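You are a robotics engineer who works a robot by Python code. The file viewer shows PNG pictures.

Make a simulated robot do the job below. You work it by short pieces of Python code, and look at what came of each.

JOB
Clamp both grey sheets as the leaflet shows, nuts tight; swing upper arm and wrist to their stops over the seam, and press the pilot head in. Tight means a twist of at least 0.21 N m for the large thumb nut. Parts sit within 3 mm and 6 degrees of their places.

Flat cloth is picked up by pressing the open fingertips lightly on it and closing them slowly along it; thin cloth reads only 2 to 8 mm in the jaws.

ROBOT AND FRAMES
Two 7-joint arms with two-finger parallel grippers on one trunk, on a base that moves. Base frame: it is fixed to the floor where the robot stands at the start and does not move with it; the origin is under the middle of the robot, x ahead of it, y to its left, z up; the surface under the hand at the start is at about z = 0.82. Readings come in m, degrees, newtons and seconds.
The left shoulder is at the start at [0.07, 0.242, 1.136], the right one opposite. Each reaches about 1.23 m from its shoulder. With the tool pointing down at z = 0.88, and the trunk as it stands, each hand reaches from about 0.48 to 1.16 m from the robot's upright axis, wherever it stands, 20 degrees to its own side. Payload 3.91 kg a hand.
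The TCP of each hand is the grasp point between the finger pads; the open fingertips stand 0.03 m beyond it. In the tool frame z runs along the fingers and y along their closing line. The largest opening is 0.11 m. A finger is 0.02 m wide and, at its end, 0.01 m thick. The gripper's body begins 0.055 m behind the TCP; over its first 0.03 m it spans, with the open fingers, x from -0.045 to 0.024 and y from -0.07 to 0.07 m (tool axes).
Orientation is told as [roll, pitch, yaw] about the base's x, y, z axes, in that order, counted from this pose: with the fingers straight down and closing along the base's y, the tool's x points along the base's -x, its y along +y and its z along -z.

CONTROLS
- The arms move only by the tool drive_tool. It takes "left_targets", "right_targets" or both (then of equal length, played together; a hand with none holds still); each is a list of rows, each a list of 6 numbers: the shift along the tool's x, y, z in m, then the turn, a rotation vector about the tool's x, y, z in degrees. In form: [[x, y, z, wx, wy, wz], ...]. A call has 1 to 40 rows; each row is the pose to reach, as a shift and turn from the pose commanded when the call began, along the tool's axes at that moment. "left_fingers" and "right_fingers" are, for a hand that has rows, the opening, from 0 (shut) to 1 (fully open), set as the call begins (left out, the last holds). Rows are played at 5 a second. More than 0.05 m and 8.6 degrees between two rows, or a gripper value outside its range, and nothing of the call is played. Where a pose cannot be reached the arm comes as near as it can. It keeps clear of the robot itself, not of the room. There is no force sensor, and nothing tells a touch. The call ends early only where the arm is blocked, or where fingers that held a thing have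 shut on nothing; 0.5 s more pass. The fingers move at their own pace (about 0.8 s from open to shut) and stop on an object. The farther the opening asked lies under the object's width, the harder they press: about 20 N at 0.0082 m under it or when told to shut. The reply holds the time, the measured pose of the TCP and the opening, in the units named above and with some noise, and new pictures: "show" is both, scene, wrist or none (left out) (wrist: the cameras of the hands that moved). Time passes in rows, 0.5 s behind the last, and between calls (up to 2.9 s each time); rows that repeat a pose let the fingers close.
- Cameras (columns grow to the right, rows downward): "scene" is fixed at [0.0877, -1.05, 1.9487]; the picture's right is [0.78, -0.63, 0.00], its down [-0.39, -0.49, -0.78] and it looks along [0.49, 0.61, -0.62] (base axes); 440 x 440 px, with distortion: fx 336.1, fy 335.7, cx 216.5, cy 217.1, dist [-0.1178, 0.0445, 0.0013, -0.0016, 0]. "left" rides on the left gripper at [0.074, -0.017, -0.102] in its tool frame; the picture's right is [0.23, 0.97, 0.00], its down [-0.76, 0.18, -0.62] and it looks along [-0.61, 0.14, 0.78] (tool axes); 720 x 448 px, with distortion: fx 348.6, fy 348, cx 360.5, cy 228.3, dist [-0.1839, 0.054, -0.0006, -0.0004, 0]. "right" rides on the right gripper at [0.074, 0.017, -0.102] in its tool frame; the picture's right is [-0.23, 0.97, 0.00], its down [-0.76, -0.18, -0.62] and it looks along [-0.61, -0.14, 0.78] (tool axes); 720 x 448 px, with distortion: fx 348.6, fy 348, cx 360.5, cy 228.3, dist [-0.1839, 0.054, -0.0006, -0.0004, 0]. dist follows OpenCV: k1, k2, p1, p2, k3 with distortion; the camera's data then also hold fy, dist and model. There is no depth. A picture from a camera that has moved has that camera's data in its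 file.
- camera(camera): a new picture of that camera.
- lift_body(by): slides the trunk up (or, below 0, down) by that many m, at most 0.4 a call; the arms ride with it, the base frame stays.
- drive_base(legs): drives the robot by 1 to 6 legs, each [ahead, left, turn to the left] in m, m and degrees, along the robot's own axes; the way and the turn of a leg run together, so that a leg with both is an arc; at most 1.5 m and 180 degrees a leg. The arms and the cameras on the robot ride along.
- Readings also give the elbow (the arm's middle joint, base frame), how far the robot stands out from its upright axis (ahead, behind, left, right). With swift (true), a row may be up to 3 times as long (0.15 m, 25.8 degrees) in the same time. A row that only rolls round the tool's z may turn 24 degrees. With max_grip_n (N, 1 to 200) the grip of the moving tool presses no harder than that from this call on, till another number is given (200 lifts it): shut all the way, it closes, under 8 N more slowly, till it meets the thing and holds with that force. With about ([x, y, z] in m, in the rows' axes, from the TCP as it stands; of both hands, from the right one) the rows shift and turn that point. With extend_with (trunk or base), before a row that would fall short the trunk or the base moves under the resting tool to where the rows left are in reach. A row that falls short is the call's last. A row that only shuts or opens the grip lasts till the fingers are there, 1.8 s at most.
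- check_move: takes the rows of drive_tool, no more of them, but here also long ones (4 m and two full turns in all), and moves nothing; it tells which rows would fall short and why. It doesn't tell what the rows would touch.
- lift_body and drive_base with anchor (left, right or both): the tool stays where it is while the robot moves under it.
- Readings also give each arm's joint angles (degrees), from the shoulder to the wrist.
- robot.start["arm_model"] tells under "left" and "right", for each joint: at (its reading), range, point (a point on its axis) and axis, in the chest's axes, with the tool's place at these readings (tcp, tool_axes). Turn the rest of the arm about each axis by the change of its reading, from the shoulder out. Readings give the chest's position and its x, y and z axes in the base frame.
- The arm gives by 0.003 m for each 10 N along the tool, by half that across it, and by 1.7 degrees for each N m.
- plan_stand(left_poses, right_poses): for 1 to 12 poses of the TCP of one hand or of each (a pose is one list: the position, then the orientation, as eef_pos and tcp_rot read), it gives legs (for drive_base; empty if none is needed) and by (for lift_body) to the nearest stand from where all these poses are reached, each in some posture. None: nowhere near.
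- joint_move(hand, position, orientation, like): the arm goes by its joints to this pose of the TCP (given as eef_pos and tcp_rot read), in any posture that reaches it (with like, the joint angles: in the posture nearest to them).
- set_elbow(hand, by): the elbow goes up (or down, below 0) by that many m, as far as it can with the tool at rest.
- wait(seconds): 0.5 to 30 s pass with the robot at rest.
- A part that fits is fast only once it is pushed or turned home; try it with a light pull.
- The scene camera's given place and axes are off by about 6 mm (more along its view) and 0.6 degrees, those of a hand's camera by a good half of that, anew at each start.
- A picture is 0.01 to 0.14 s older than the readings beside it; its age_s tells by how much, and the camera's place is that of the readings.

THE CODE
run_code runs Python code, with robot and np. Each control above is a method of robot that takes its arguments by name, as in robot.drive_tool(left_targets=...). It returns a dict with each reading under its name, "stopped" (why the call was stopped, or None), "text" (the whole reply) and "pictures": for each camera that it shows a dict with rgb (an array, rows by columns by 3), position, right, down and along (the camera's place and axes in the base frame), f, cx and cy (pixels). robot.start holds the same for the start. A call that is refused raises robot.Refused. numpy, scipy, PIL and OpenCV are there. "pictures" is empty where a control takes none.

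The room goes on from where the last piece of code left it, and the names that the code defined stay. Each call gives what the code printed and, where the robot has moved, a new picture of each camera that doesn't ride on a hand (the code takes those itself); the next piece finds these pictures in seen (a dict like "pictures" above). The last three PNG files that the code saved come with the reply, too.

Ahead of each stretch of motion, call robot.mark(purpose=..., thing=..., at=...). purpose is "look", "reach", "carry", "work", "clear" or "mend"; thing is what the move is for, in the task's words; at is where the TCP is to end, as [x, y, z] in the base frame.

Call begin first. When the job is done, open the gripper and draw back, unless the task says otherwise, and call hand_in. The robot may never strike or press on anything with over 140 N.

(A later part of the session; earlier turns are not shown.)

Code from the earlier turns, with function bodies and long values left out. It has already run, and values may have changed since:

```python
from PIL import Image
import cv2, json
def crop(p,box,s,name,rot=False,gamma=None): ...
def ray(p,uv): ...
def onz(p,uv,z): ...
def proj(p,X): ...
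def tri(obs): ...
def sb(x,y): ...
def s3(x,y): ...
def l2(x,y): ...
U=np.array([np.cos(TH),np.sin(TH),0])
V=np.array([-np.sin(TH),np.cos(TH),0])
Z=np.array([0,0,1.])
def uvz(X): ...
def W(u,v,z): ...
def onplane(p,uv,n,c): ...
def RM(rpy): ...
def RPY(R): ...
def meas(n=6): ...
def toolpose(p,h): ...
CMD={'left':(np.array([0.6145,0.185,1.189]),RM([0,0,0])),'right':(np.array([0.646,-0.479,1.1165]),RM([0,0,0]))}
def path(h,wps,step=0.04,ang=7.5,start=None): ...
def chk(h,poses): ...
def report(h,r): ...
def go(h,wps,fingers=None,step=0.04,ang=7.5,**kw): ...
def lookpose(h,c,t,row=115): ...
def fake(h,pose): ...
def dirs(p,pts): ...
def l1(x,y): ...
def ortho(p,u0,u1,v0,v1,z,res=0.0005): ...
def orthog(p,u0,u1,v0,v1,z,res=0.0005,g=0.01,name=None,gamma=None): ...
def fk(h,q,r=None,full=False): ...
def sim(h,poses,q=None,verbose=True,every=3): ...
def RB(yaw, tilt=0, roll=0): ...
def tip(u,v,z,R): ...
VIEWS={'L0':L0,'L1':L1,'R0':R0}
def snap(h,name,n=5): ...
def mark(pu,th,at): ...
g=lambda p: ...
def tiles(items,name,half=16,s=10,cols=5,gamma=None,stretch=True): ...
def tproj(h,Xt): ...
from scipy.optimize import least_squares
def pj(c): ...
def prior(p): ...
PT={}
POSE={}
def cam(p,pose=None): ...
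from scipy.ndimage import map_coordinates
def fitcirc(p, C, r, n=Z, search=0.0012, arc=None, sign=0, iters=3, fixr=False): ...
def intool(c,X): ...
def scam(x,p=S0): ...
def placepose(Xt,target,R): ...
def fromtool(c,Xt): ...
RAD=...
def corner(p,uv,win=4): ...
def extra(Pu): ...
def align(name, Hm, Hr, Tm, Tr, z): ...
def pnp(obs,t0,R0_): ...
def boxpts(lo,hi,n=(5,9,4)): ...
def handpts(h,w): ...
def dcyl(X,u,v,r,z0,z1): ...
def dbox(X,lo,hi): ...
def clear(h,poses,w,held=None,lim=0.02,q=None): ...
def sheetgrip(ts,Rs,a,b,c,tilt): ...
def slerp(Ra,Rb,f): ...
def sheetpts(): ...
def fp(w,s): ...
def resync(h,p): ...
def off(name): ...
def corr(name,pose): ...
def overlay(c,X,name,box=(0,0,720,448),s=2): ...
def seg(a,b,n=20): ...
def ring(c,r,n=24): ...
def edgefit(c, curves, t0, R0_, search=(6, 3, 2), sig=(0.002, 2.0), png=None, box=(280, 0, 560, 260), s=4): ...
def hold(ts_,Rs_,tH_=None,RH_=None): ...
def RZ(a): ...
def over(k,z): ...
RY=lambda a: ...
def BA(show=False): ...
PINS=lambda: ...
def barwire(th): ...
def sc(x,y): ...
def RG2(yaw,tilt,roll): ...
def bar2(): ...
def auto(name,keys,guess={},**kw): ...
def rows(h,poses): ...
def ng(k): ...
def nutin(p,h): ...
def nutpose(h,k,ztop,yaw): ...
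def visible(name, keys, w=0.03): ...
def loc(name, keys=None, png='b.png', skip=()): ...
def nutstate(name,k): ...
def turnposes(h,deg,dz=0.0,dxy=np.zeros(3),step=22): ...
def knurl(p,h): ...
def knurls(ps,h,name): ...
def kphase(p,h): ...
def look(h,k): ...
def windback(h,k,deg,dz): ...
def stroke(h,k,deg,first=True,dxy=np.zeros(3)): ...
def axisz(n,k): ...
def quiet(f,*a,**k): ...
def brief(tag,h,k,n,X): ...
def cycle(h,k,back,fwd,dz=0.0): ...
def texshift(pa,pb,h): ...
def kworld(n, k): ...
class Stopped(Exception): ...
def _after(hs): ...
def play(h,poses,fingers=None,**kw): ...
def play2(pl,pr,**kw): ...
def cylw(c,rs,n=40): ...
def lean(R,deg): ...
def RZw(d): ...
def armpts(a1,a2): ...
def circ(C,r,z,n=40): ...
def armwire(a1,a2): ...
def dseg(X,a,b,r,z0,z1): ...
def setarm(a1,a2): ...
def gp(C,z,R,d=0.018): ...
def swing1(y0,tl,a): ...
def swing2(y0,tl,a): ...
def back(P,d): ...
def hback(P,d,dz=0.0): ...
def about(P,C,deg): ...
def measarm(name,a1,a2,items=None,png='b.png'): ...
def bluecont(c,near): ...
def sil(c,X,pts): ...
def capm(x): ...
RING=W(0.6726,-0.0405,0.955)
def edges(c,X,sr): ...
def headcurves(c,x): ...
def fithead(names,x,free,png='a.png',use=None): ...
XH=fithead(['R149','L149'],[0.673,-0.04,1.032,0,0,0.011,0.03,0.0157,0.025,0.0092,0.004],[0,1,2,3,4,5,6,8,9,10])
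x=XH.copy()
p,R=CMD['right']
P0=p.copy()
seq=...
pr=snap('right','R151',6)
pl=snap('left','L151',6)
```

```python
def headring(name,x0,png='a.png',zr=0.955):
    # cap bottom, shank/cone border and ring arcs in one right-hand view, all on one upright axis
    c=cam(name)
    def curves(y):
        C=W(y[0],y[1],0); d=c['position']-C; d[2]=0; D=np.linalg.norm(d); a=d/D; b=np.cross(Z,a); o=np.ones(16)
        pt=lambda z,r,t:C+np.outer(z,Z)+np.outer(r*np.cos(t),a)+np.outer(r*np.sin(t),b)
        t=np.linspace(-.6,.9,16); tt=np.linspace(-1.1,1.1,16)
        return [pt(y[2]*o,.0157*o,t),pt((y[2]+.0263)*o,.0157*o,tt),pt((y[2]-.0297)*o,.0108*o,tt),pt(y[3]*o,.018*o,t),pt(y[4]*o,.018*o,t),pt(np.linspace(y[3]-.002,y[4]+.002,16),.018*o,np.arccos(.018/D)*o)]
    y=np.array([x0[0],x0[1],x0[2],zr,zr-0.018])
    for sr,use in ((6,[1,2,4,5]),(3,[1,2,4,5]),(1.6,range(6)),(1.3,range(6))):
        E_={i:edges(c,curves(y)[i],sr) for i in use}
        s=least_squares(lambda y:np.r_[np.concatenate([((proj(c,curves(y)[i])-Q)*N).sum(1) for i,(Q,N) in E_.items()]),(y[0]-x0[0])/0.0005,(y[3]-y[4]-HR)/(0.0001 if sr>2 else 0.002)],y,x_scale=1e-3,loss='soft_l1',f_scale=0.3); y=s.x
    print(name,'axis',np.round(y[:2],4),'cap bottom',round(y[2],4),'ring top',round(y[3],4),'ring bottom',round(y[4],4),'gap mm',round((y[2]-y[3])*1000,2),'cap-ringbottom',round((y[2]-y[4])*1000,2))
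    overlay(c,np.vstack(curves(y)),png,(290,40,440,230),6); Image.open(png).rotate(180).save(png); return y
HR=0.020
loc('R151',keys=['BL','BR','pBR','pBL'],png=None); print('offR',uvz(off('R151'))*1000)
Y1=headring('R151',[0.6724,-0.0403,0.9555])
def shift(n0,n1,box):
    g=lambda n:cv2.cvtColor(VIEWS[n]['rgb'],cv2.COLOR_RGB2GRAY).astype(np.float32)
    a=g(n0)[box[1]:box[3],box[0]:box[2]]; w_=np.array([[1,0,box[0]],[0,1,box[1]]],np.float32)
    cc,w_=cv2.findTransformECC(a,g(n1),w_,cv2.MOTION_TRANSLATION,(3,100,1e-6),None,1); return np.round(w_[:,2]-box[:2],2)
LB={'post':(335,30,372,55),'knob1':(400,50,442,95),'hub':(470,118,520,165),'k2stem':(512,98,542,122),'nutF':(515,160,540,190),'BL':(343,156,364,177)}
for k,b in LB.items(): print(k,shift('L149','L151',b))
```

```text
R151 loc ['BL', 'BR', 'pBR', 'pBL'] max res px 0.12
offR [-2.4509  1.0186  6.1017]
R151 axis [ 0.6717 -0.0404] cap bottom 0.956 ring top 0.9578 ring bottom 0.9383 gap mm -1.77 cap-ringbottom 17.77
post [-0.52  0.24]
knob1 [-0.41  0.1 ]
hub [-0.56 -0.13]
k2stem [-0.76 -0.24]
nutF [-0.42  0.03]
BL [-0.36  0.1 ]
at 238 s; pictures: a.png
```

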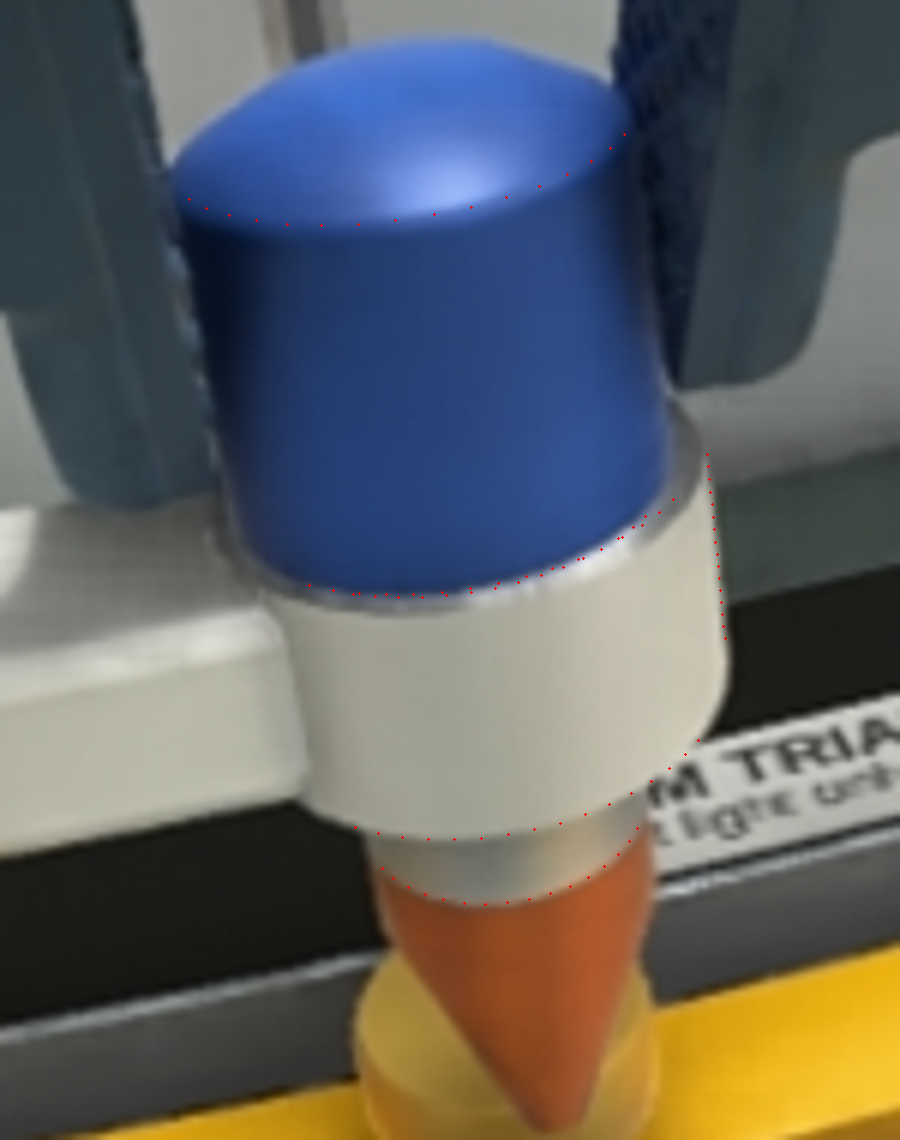

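```python
HR=0.018
Y1=headring('R151',[0.6724,-0.0403,0.9555],zr=0.956)
R=CMD['right'][1]
mark('work','pilot head',P0-Z*0.0362)
r=play('right',[(P0-Z*d_+U*u_,R) for d_,u_ in [(0.039,0.0014),(0.036,0.0009),(0.0339,0.0005)]])
pr=snap('right','R152',6); pl=snap('left','L152',6)
loc('R152',keys=['BL','BR','pBR','pBL'],png=None); print('offR',uvz(off('R152'))*1000)
Y2=headring('R152',[0.6724,-0.0403,0.956],zr=0.956)
RBX={'captop':(345,180,400,228),'cone':(336,42,375,84),'knob2':(470,115,545,205),'ringL':(312,95,332,160),'pBR':(250,58,276,82),'BL':(494,30,516,50)}
for k,b in RBX.items(): print(k,shift('R151','R152',b))
for k,b in LB.items(): print(k,shift('L149','L152',b))
```

```text
R151 axis [ 0.6717 -0.0404] cap bottom 0.956 ring top 0.9562 ring bottom 0.9383 gap mm -0.18 cap-ringbottom 17.76
t 238.3 stopped None uvz [ 0.6612 -0.0399  0.9896] rot [-0.1, -34.7, 13.3] err mm [-0.5  1.1 -2.5] deg [-0.18  0.22  0.1 ] w 0.031 q [88.7, 22.4, -87.7, 121.9, 54.8, -89.6, 85.5] elbow [ 0.4737 -0.5385  1.1331] chest z 1.1437
R152 cam-derived minus cmd mm [-1.2  1.1 -0.8] [-0.17  0.04  0.16]
L152 cam-derived minus cmd mm [-1.2  0.5  1.4] [ 0.1   0.31 -0.07]
R152 loc ['BL', 'BR', 'pBR'] max res px 0.1
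offR [-0.6302  0.6197 -2.648 ]
R152 axis [ 0.6715 -0.0406] cap bottom 0.9561 ring top 0.9561 ring bottom 0.9382 gap mm 0.08 cap-ringbottom 17.96
captop [-0.29 -0.01]
cone [ 0.04 -0.01]
knob2 [ 0.1  -0.22]
ringL [-0.17  0.93]
pBR [0.13 0.55]
BL [-0.32  1.3 ]
post [ 0.38 -0.09]
knob1 [ 0.51 -0.08]
hub [ 0.75 -0.18]
k2stem [ 0.57 -0.26]
nutF [0.51 0.11]
BL [0.29 0.06]
at 238 s; pictures: scene, a.png
```

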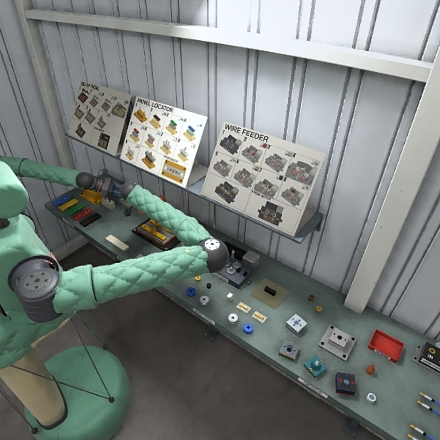

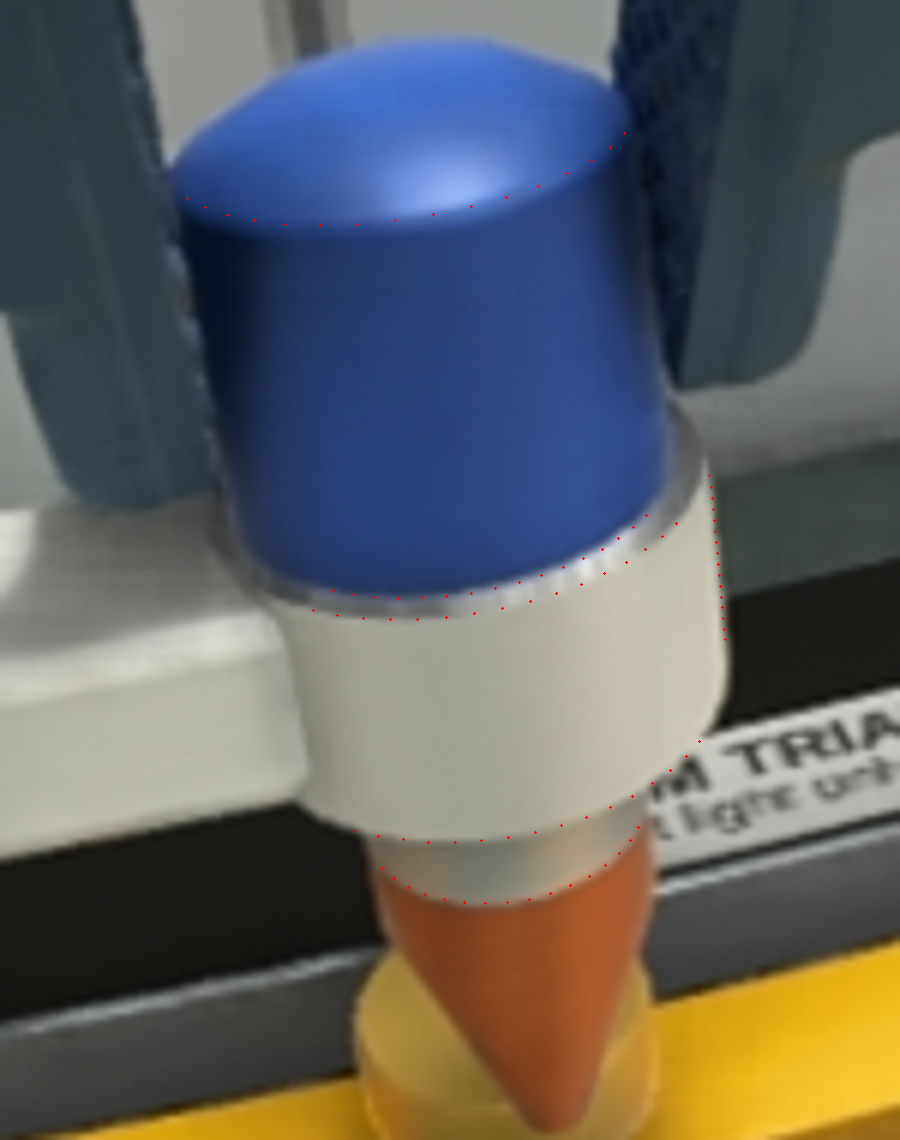

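```python
r=play('right',[(P0-Z*0.0326+U*0.0003,R)])
pr=snap('right','R153',6); pl=snap('left','L153',6)
loc('R153',keys=['BL','BR','pBR','pBL'],png=None); print('offR',uvz(off('R153'))*1000)
Y3=headring('R153',[0.6724,-0.0403,0.956],zr=0.956)
for k,b in RBX.items(): print(k,shift('R152','R153',b))
for k,b in LB.items(): print(k,shift('L149','L153',b))
```

```text
t 239.0 stopped None uvz [ 0.6615 -0.0398  0.9935] rot [-0.2, -34.7, 13.3] err mm [0.1 1.3 0.1] deg [-0.26  0.2   0.04] w 0.031 q [88.8, 22.3, -87.5, 121.9, 55.0, -89.8, 85.5] elbow [ 0.4736 -0.535   1.1349] chest z 1.1439
R153 cam-derived minus cmd mm [-0.2  2.2 -0.8] [-0.39  0.06  0.03]
L153 cam-derived minus cmd mm [-1.6  0.3  1.9] [ 0.1   0.28 -0.08]
R153 loc ['BL', 'BR', 'pBR', 'pBL'] max res px 0.17
offR [-0.5466  1.2078 -0.4557]
R153 axis [ 0.6716 -0.0403] cap bottom 0.9592 ring top 0.9563 ring bottom 0.9382 gap mm 2.92 cap-ringbottom 21.02
captop [ 0.08 -0.05]
cone [-0.28  0.1 ]
knob2 [-1.98 -6.35]
ringL [-0.59 -2.97]
pBR [ 0.12 -3.35]
BL [-0.92 -2.71]
post [-0.28  0.36]
knob1 [-0.15  0.27]
hub [-0.21  0.17]
k2stem [-0.41  0.  ]
nutF [-0.25  0.22]
BL [-0.18  0.25]
at 239 s; pictures: scene, a.png
```

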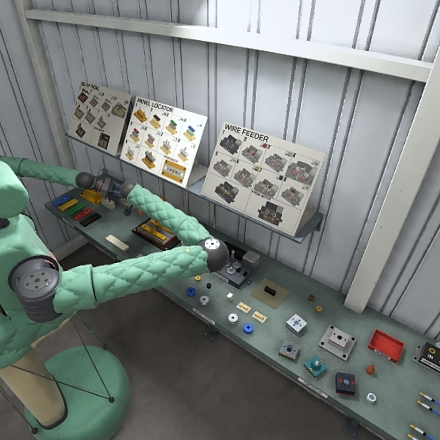

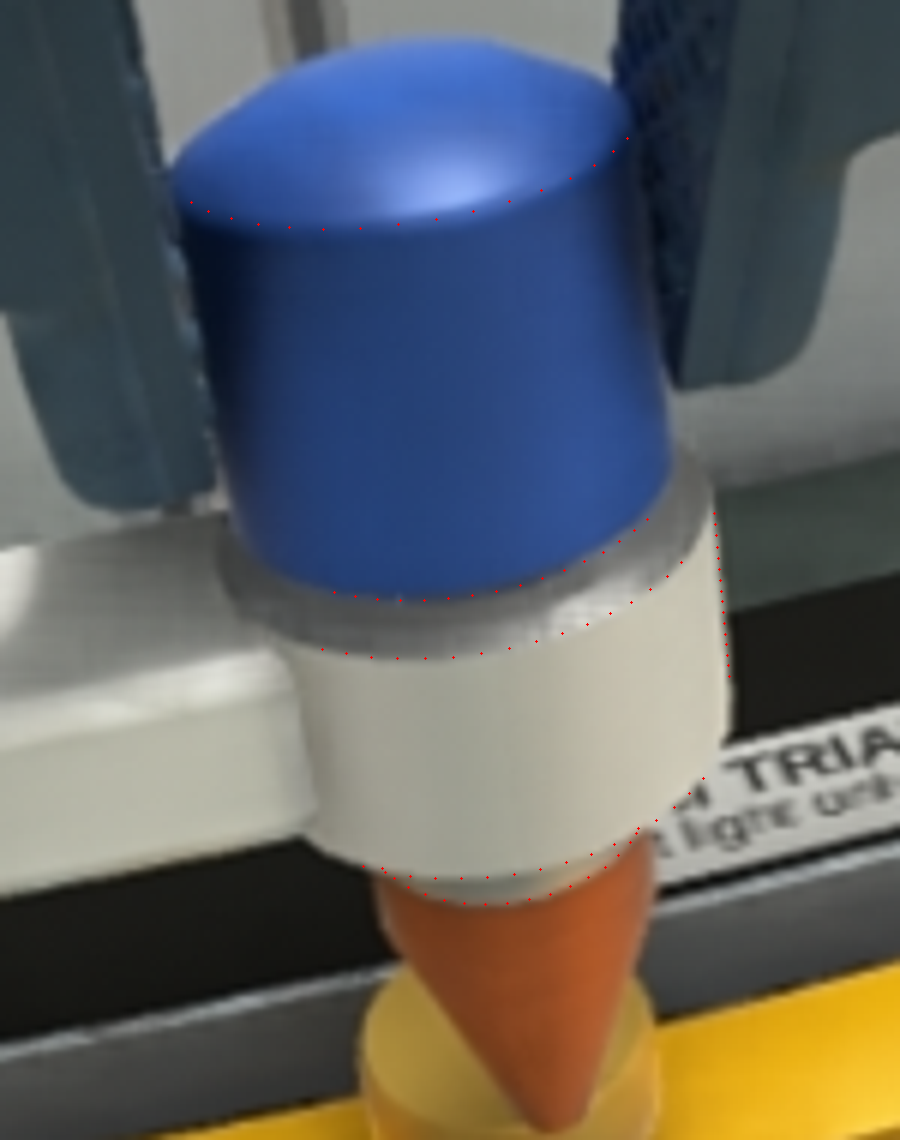

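```python
mark('mend','pilot head',P0-Z*0.0362)
up=[(P0+Z*d_+U*0.0003,R) for d_ in (-0.026,-0.016,-0.004,0.012,0.025,0.028)]
dn=[(P0+Z*d_+U*0.0003,R) for d_ in (0.022,0.011,0.003)]
r=play('right',up+dn+[(P0-Z*d_+U*u_,R) for d_,u_ in seq])
pr=snap('right','R154',6); pl=snap('left','L154',6)
loc('R154',keys=['BL','BR','pBR','pBL'],png=None); print('offR',uvz(off('R154'))*1000)
Y4=headring('R154',[0.6724,-0.0403,0.956],zr=0.956)
for k,b in RBX.items(): print(k,shift('R151','R154',b))
for k,b in LB.items(): print(k,shift('L149','L154',b))
```

```text
t 242.7 stopped None uvz [ 0.6608 -0.04    0.9898] rot [-0.2, -35.1, 13.3] err mm [-2.3  1.1  6.3] deg [-0.17 -0.19  0.04] w 0.031 q [88.7, 22.3, -88.0, 121.8, 54.3, -89.5, 85.7] elbow [ 0.4715 -0.5347  1.1344] chest z 1.1436
R154 cam-derived minus cmd mm [-2.9  0.6  6.2] [-0.23 -0.37  0.01]
L154 cam-derived minus cmd mm [-1.   0.5  1.3] [-0.32  0.08 -0.04]
R154 loc ['BL', 'BR', 'pBR', 'pBL'] max res px 0.26
offR [-2.3335  0.9794  5.9838]
R154 axis [ 0.6716 -0.0405] cap bottom 0.9561 ring top 0.9561 ring bottom 0.9382 gap mm -0.02 cap-ringbottom 17.88
captop [0.02 0.1 ]
cone [-0.13 -0.2 ]
knob2 [-0.01 -0.21]
ringL [-0.11 -0.28]
pBR [ 0.04 -0.5 ]
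BL [ 0.23 -0.18]
post [-1.24  1.69]
knob1 [-1.13  1.8 ]
hub [-0.84  0.78]
k2stem [-1.46  0.72]
nutF [-1.21  1.43]
BL [-1.1   1.84]
at 243 s; pictures: scene, a.png
```

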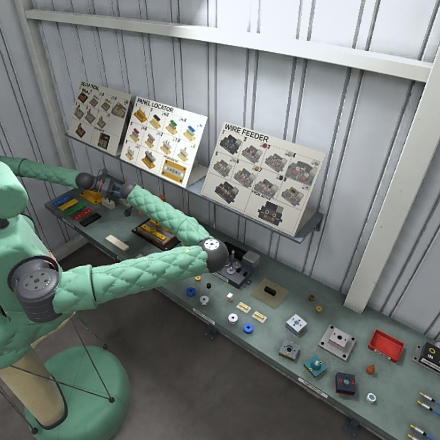

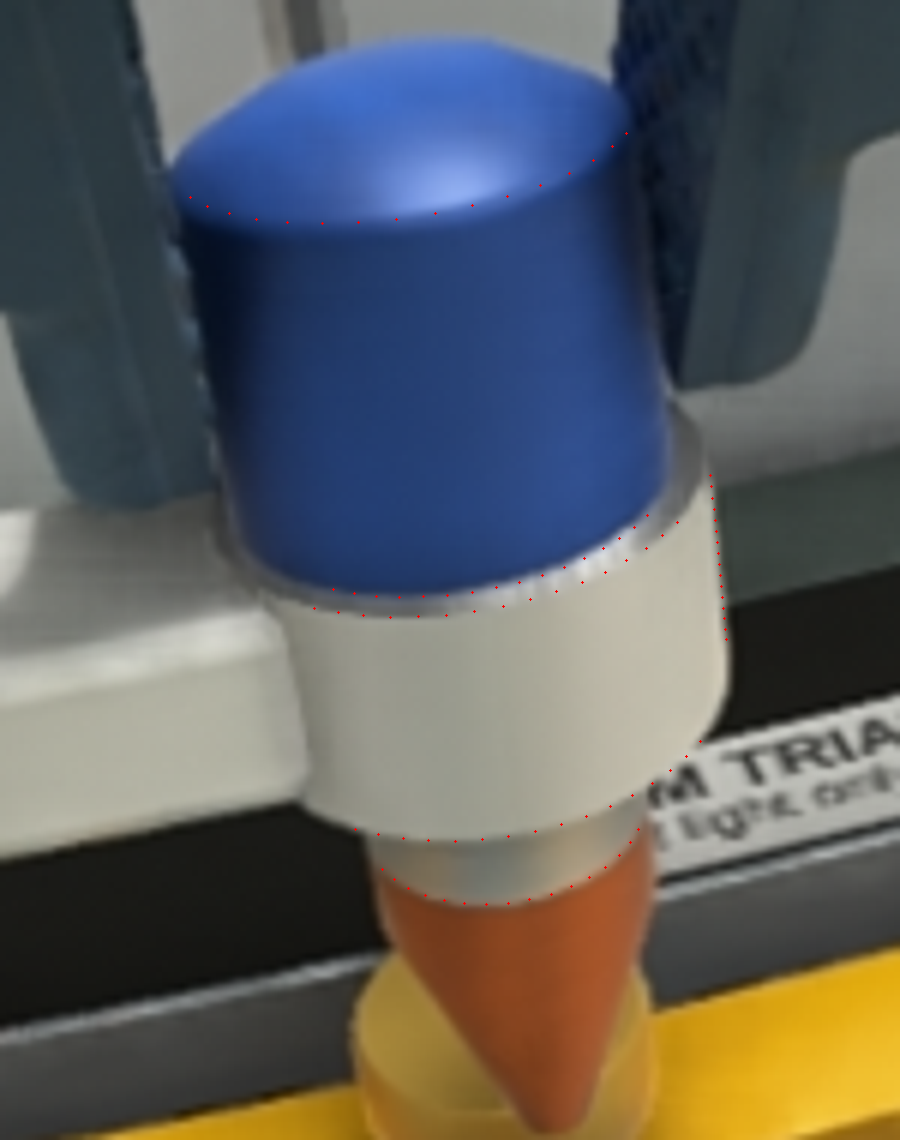

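```python
mark('work','pilot head',P0-Z*0.0362)
r=play('right',[(P0-Z*d_+U*u_,R) for d_,u_ in [(0.039,0.0014),(0.0365,0.0009),(0.0353,0.0006),(0.0348,0.0005),(0.0346,0.0005),(0.0345,0.0005),(0.0344,0.0005)]])
pr=snap('right','R155',6); pl=snap('left','L155',6)
loc('R155',keys=['BL','BR','pBR','pBL'],png=None); print('offR',uvz(off('R155'))*1000)
Y5=headring('R155',[0.6724,-0.0403,0.956],zr=0.956)
for k,b in RBX.items(): print(k,shift('R154','R155',b))
```

```text
t 244.2 stopped None uvz [ 0.6612 -0.0397  0.9902] rot [-0.3, -34.6, 13.4] err mm [-0.4  1.3 -1.4] deg [-0.37  0.28  0.08] w 0.031 q [88.8, 22.3, -87.7, 121.8, 54.9, -89.6, 85.5] elbow [ 0.4702 -0.5375  1.1317] chest z 1.1442
R155 cam-derived minus cmd mm [-1.7  1.7 -0.7] [-0.28  0.17  0.06]
L155 cam-derived minus cmd mm [-0.5  0.6  1.2] [-0.34  0.11 -0.03]
R155 loc ['BL', 'BR', 'pBR', 'pBL'] max res px 0.18
offR [-0.2406  1.0469 -1.6935]
R155 axis [ 0.6712 -0.0402] cap bottom 0.957 ring top 0.9566 ring bottom 0.9387 gap mm 0.4 cap-ringbottom 18.25
captop [-0.33 -0.01]
cone [0.13 0.03]
knob2 [-0.03 -0.5 ]
ringL [-0.24  1.15]
pBR [0.05 0.8 ]
BL [-0.47  1.51]
at 244 s; pictures: scene, a.png
```

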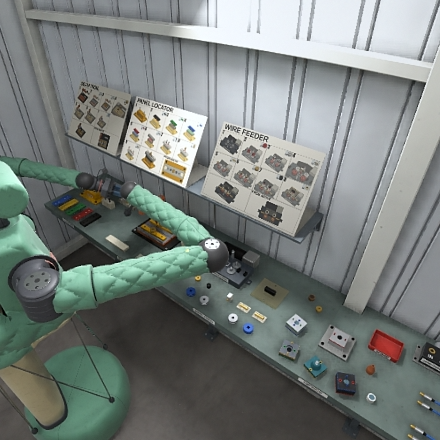

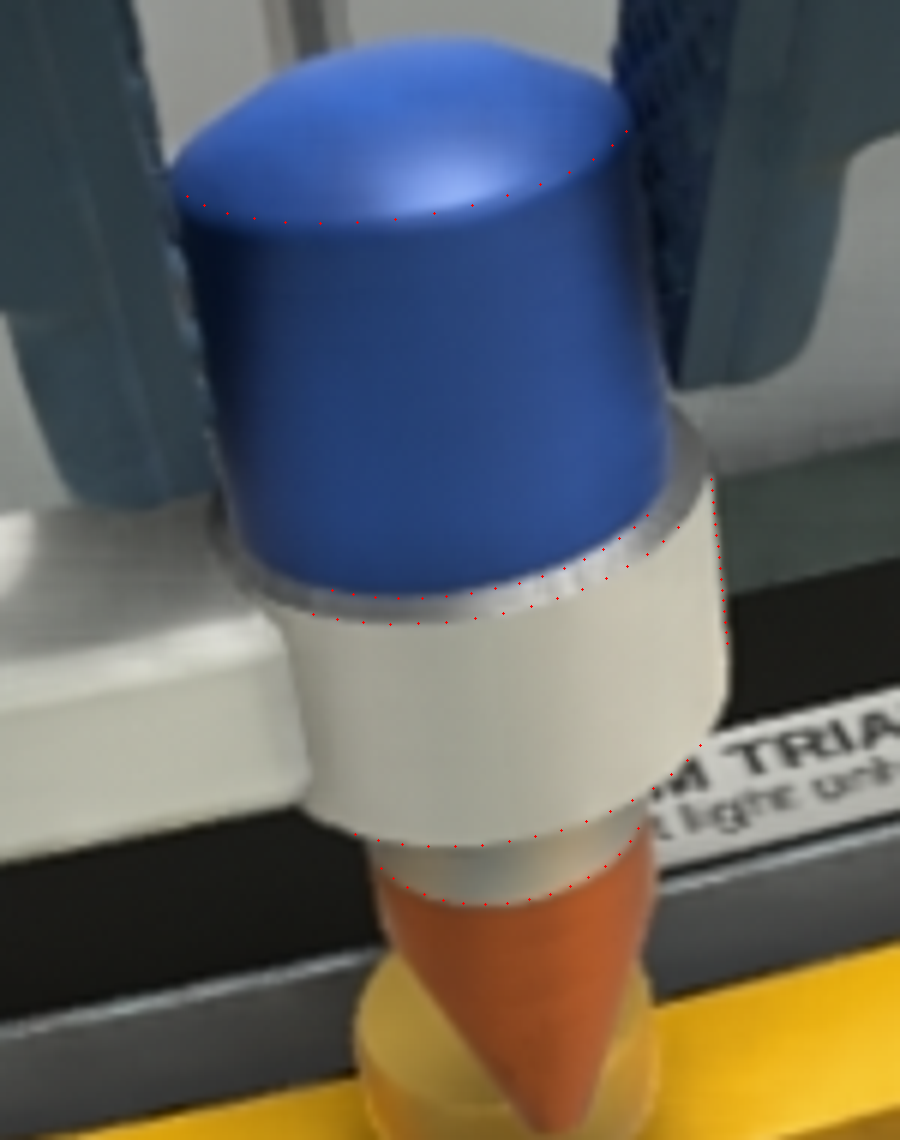

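```python
pr=snap('right','R155b',8); POSE['R155b']=POSE['R155']
Y=headring('R155b',[0.6724,-0.0403,0.956],zr=0.956)
for k,b in RBX.items(): print(k,shift('R155','R155b',b))
last=robot.wait(seconds=1.0); report('right',last)
pr=snap('right','R156',8); POSE['R156']=POSE['R155']
Y6=headring('R156',[0.6724,-0.0403,0.956],zr=0.956)
for k,b in RBX.items(): print(k,shift('R155','R156',b))
```

```text
R155b cam-derived minus cmd mm [-1.7  1.7 -0.7] [-0.28  0.17  0.06]
R155b axis [ 0.6712 -0.0402] cap bottom 0.957 ring top 0.9566 ring bottom 0.9387 gap mm 0.41 cap-ringbottom 18.25
captop [-0.01  0.  ]
cone [ 0.01 -0.01]
knob2 [0. 0.]
ringL [-0.  0.]
pBR [-0.01  0.  ]
BL [-0.  0.]
t 245.2 stopped None uvz [ 0.6613 -0.0399  0.9903] rot [-0.3, -34.6, 13.4] err mm [-0.3  1.2 -1.3] deg [-0.37  0.28  0.08] w 0.031 q [88.8, 22.3, -87.7, 121.8, 54.9, -89.7, 85.5] elbow [ 0.4702 -0.5375  1.1317] chest z 1.1443
R156 cam-derived minus cmd mm [-1.6  1.6 -0.6] [-0.27  0.16  0.04]
R156 axis [ 0.6714 -0.0402] cap bottom 0.9568 ring top 0.9563 ring bottom 0.9384 gap mm 0.55 cap-ringbottom 18.4
captop [ 0.08 -0.01]
cone [-0.04 -0.02]
knob2 [-0.06 -0.34]
ringL [-0.01 -0.19]
pBR [ 0.06 -0.17]
BL [ 0.03 -0.31]
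at 245 s; pictures: scene, a.png
```

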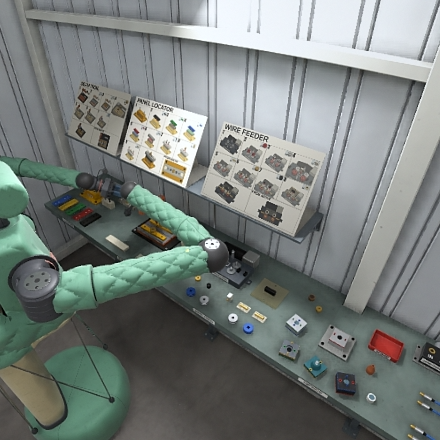

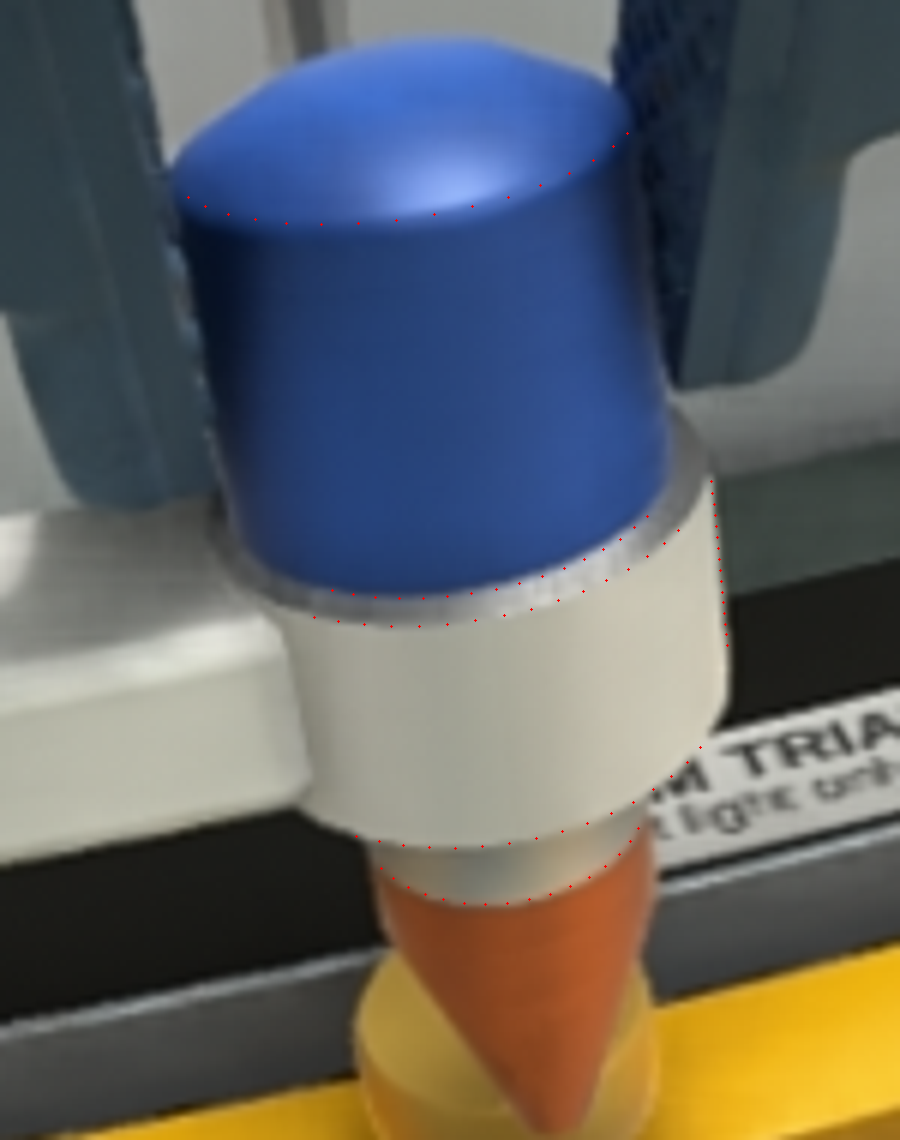

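```python
r=play('right',[(P0-Z*0.0337+U*0.0005,R)])
pr=snap('right','R157',4); POSE['R157']=POSE['R155']
Y7=headring('R157',[0.6724,-0.0403,0.956],zr=0.956)
for k,b in RBX.items(): print(k,shift('R156','R157',b))
print(r['text'])
```

```text
t 245.5 stopped None uvz [ 0.6613 -0.0399  0.9903] rot [-0.3, -34.6, 13.4] err mm [-0.3  1.2 -2. ] deg [-0.37  0.28  0.08] w 0.031 q [88.8, 22.3, -87.7, 121.8, 54.9, -89.7, 85.5] elbow [ 0.4702 -0.5375  1.1317] chest z 1.1443
R157 cam-derived minus cmd mm [-1.6  1.6 -1.3] [-0.27  0.16  0.04]
R157 axis [ 0.6712 -0.0402] cap bottom 0.957 ring top 0.9564 ring bottom 0.9386 gap mm 0.61 cap-ringbottom 18.41
captop [ 0.02 -0.01]
cone [-0.02 -0.01]
knob2 [-0.02 -0.03]
ringL [-0.02 -0.03]
pBR [ 0.02 -0.05]
BL [ 0.05 -0.01]
time: 245.5
left_eef_pos: [0.6062, 0.3306, 0.9893]
left_tcp_rot: [0.5, 66.2, 146.7]
left_width: 0.0358
left_joint angles: [80.0, 90.0, -90.7, 139.7, -140.2, 23.0, 46.2]
left_elbow: [0.1081, 0.7825, 1.136]
right_eef_pos: [0.6529, 0.1122, 0.9903]
right_tcp_rot: [-0.3, -34.6, 13.4]
right_width: 0.031
right_joint angles: [88.8, 22.3, -87.7, 121.8, 54.9, -89.7, 85.5]
right_elbow: [0.5805, -0.4159, 1.1317]
right joints allow a turn about the tool's z of: [110.0, -300.0]
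trunk travel left (down, up): [-0.587, 0.353]
robot x, y, heading: [-0.0031, 0.0001, 0.1]
stands out: [0.683, 0.27, 0.871, 0.48]
chest position: [0.0085, 0.0037, 1.1443]
chest axes: [[1.0, -0.0021, -0.008], [0.0021, 1.0, -0.0035], [0.008, 0.0035, 1.0]]
at 246 s; pictures: scene, a.png
```

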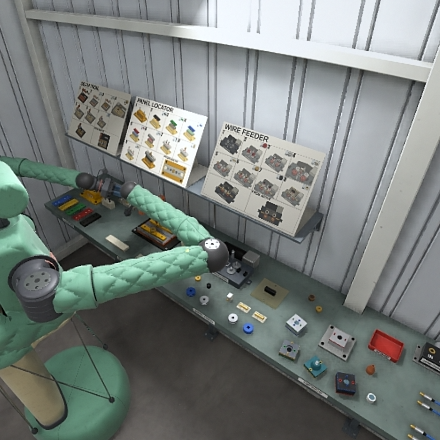

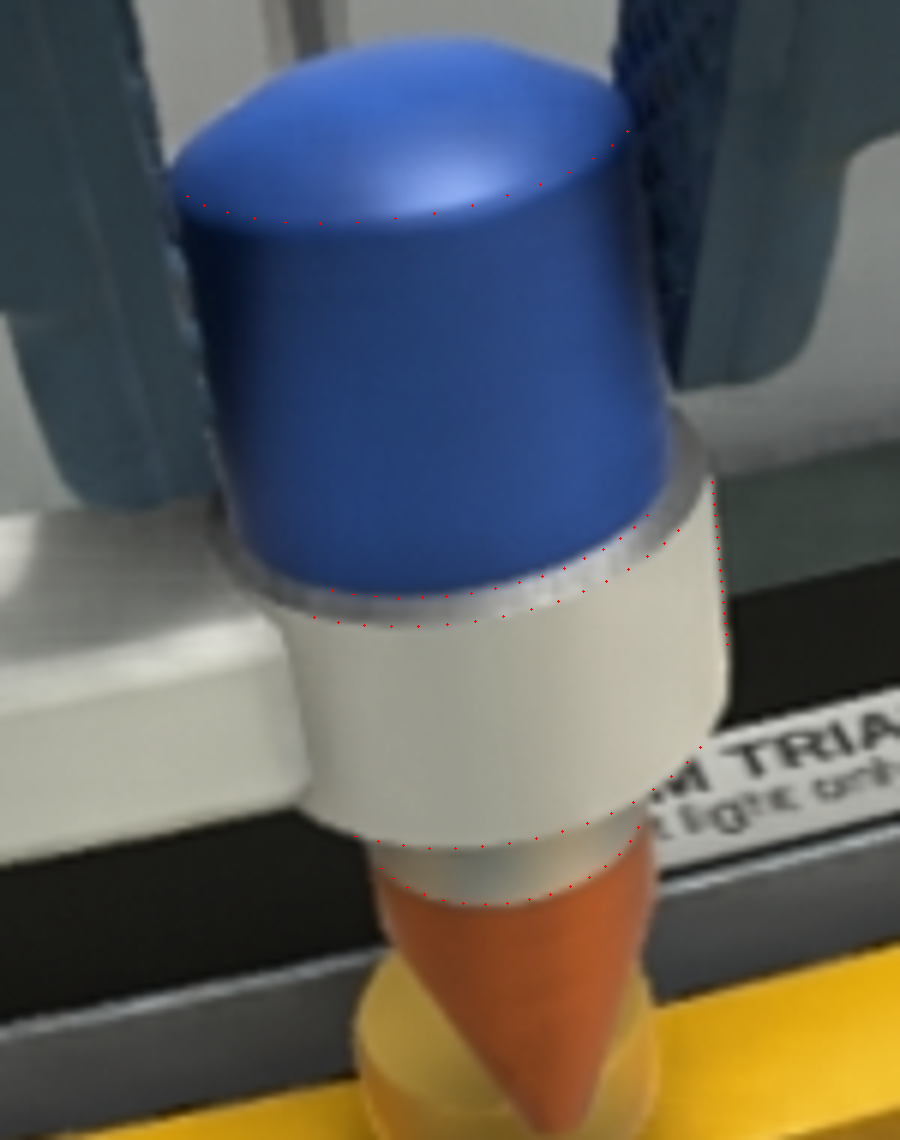

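```python
last=robot.wait(seconds=0.7); report('right',last)
pr=snap('right','R158',4); POSE['R158']=POSE['R155']
Y8=headring('R158',[0.6724,-0.0403,0.956],zr=0.956)
for k,b in RBX.items(): print(k,shift('R156','R158',b))
```

```text
t 246.2 stopped None uvz [ 0.6601 -0.0405  0.9904] rot [-0.3, -34.6, 13.4] err mm [-1.5  0.6 -1.9] deg [-0.37  0.28  0.08] w 0.031 q [88.8, 22.3, -87.7, 121.8, 54.9, -89.7, 85.5] elbow [ 0.4702 -0.5375  1.1317] chest z 1.1443
R158 cam-derived minus cmd mm [-1.6  1.6 -1.3] [-0.27  0.15  0.04]
R158 axis [ 0.6712 -0.0402] cap bottom 0.9569 ring top 0.9563 ring bottom 0.9385 gap mm 0.61 cap-ringbottom 18.4
captop [0.02 0.  ]
cone [-0.02 -0.03]
knob2 [-0.05 -0.11]
ringL [-0.01 -0.11]
pBR [ 0.01 -0.17]
BL [ 0.06 -0.02]
at 246 s; pictures: scene, a.png
```

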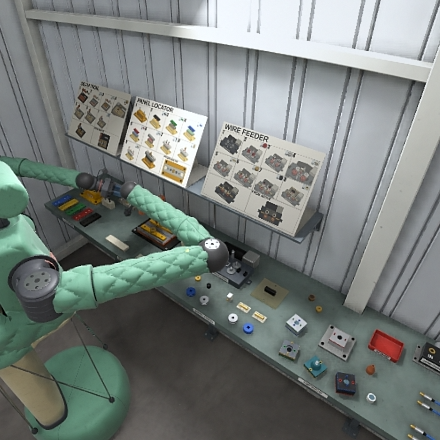

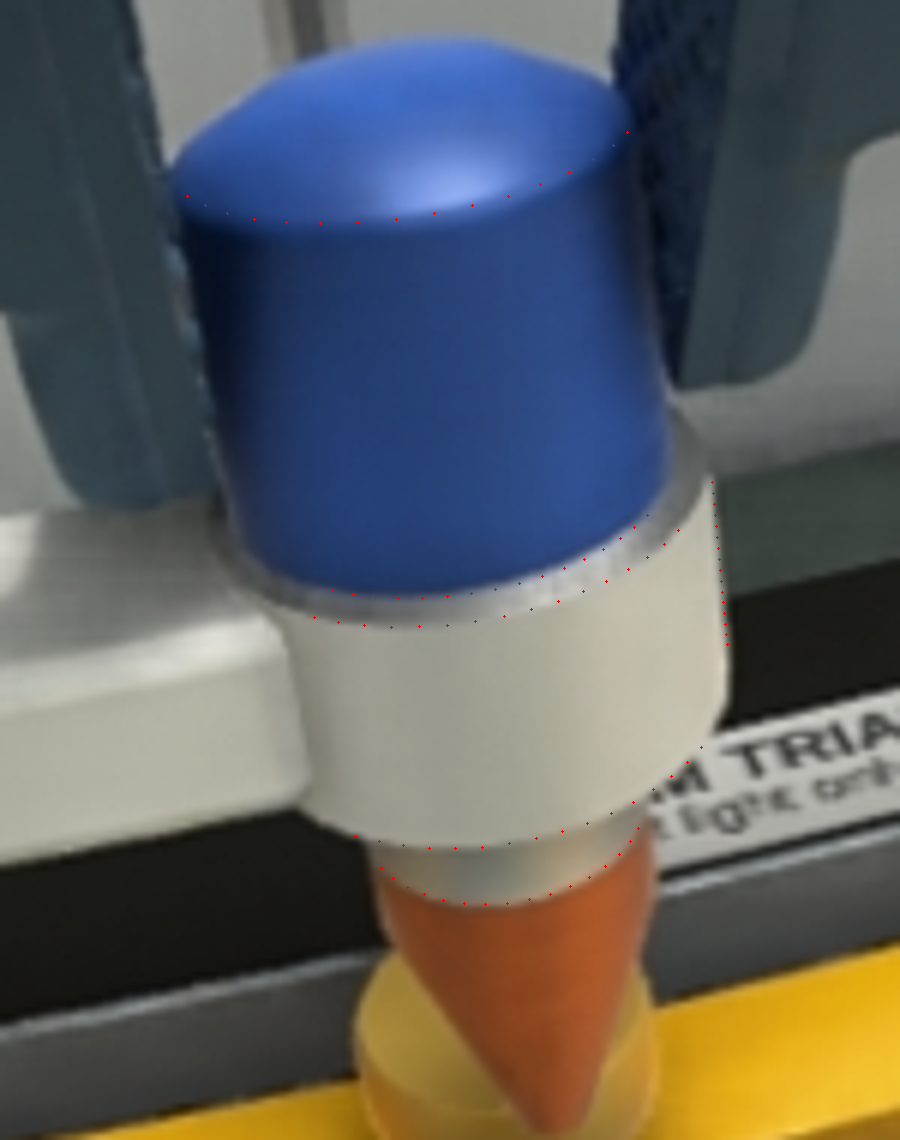

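```python
p,R=CMD['right']
r=play('right',[(p+Z*0.0013,R)]*3)
pr=snap('right','R159',4); POSE['R159']=POSE['R155']
Y9=headring('R159',[0.6724,-0.0403,0.956],zr=0.956)
for k,b in RBX.items(): print(k,shift('R158','R159',b))
```

```text
t 246.9 stopped None uvz [ 0.6612 -0.0401  0.9911] rot [-0.4, -34.7, 13.4] err mm [-0.4  0.9 -2.5] deg [-0.42  0.16  0.03] w 0.031 q [88.8, 22.2, -87.7, 121.8, 55.0, -89.8, 85.6] elbow [ 0.4737 -0.5345  1.1326] chest z 1.1443
R159 cam-derived minus cmd mm [-1.8  2.2 -3.3] [-0.28  0.12  0.03]
R159 axis [ 0.6711 -0.0402] cap bottom 0.957 ring top 0.9553 ring bottom 0.9375 gap mm 1.69 cap-ringbottom 19.55
captop [-0.01  0.02]
cone [-0.09 -0.02]
knob2 [-0.79 -2.07]
ringL [-0.33 -1.19]
pBR [-0.14 -1.1 ]
BL [-0.53 -0.95]
at 247 s; pictures: scene, a.png
```

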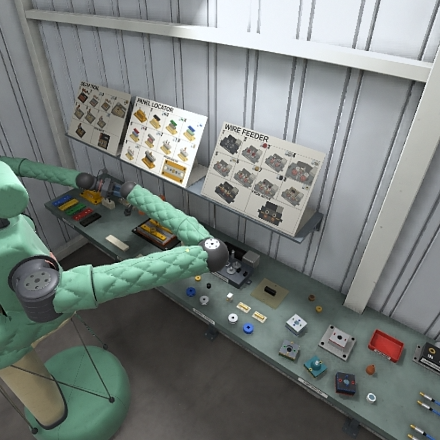

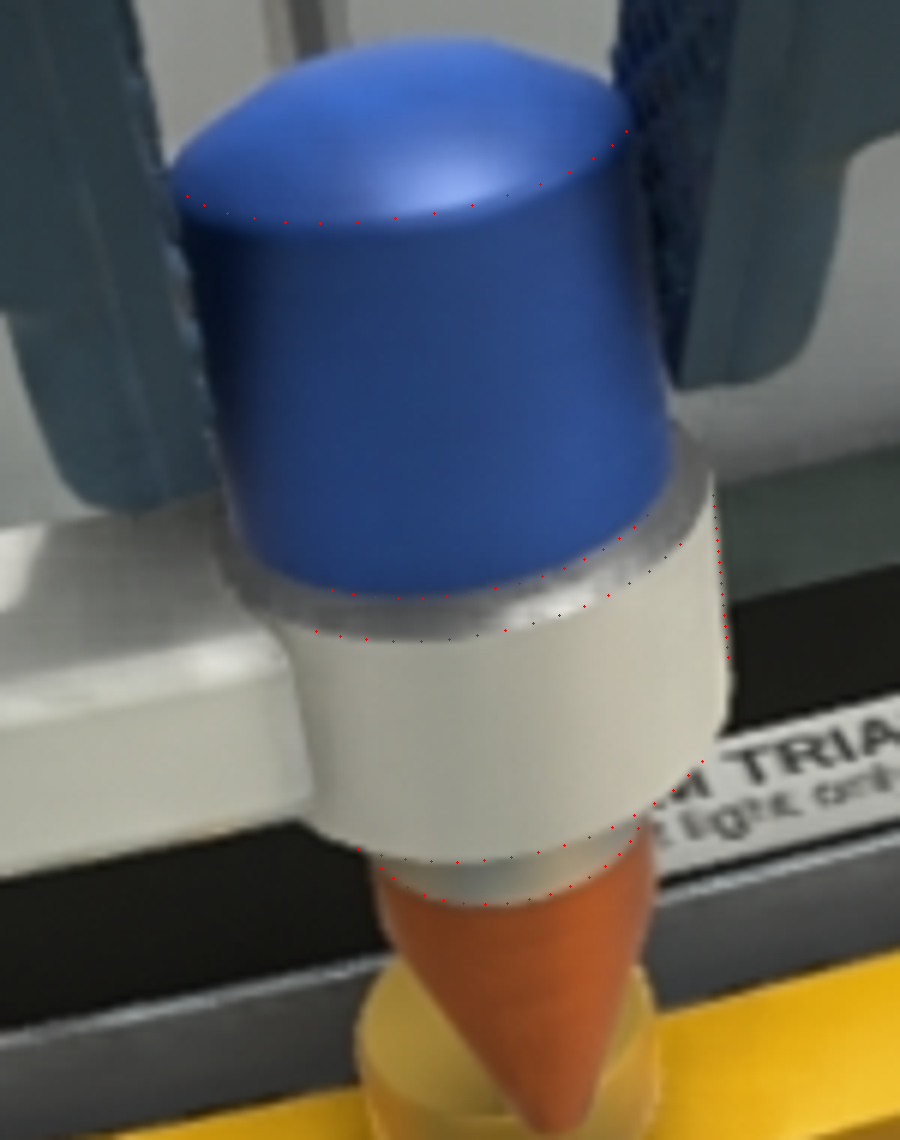

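```python
def gapview(name,g):
    pr=snap('right',name,4); t,R_=POSE['R155']; POSE[name]=(t+Z*(g-0.0004),R_)
    return headring(name,[0.6724,-0.0403,0.9566+g],zr=0.9566)
p,R=CMD['right']; PA=p+Z*0.008
mark('mend','pilot head',P0-Z*0.0362)
r=play('right',[(p+Z*0.004,R)]+[(PA,R)]*3)
YA=gapview('R160',0.0103)
print('cmd gap',(PA-P0)[2]+0.0361)
```

```text
t 247.8 stopped None uvz [ 0.6606 -0.04    1.0013] rot [-0.2, -34.8, 13.3] err mm [-1.   1.  -0.3] deg [-0.24  0.1   0.04] w 0.031 q [89.2, 22.3, -87.0, 122.0, 55.5, -90.0, 85.4] elbow [ 0.4718 -0.5362  1.1379] chest z 1.1443
R160 cam-derived minus cmd mm [-0.6  0.6 -0.5] [-0.16 -0.05 -0.02]
R160 axis [ 0.6723 -0.0404] cap bottom 0.9663 ring top 0.9551 ring bottom 0.937 gap mm 11.23 cap-ringbottom 29.3
cmd gap 0.011700000000000023
at 248 s; pictures: scene, a.png
```

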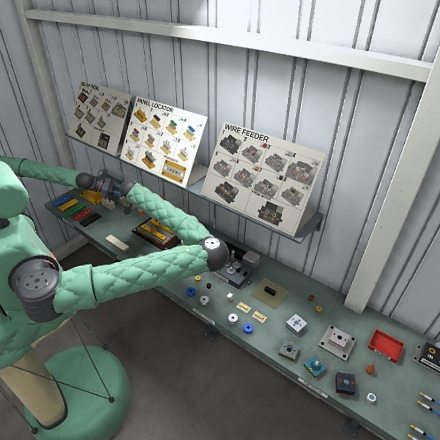

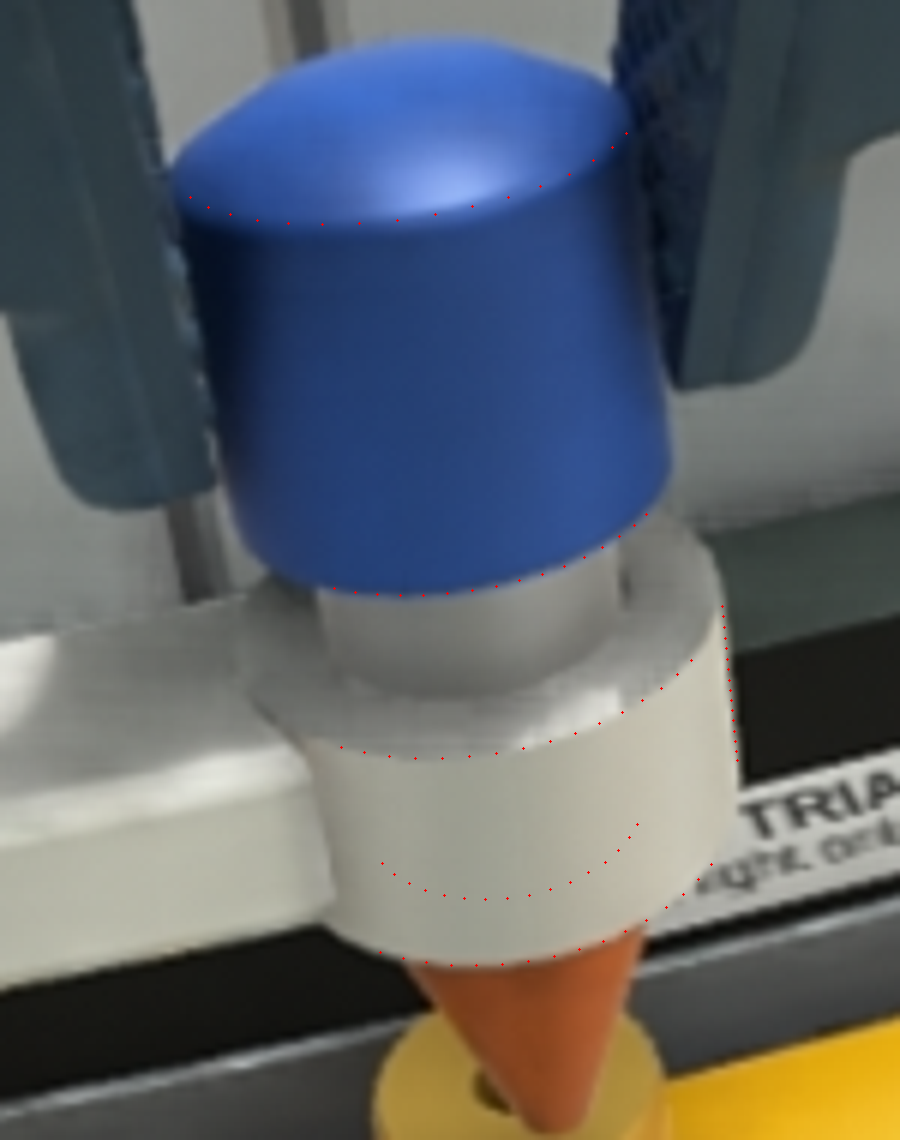

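```python
up=[(P0+Z*d_+U*0.0003,R) for d_ in (-0.016,-0.002,0.016,0.030,0.035)]
dn=[(P0+Z*d_+U*0.0003,R) for d_ in (0.030,0.016,0.004,-0.005,-0.013,-0.021,-0.028,-0.032)]
r=play('right',up+dn+[(P0-Z*0.0345+U*0.0005,R)]*3)
YB=gapview('R161',0.002)
print('cmd gap',(CMD['right'][0]-P0)[2]+0.0361)
```

```text
t 251.1 stopped None uvz [ 0.6593 -0.0406  0.9945] rot [0.0, -35.3, 13.4] err mm [-2.3  0.4  3. ] deg [ 0.03 -0.35  0.25] w 0.031 q [89.2, 22.4, -87.7, 122.0, 54.8, -89.5, 85.7] elbow [ 0.4709 -0.5367  1.1376] chest z 1.1413
R161 cam-derived minus cmd mm [-2.   2.6  3.1] [-0.16 -0.42  0.06]
R161 axis [ 0.672  -0.0403] cap bottom 0.9581 ring top 0.9535 ring bottom 0.9352 gap mm 4.61 cap-ringbottom 22.88
cmd gap 0.001600000000000025
at 251 s; pictures: scene, a.png
```

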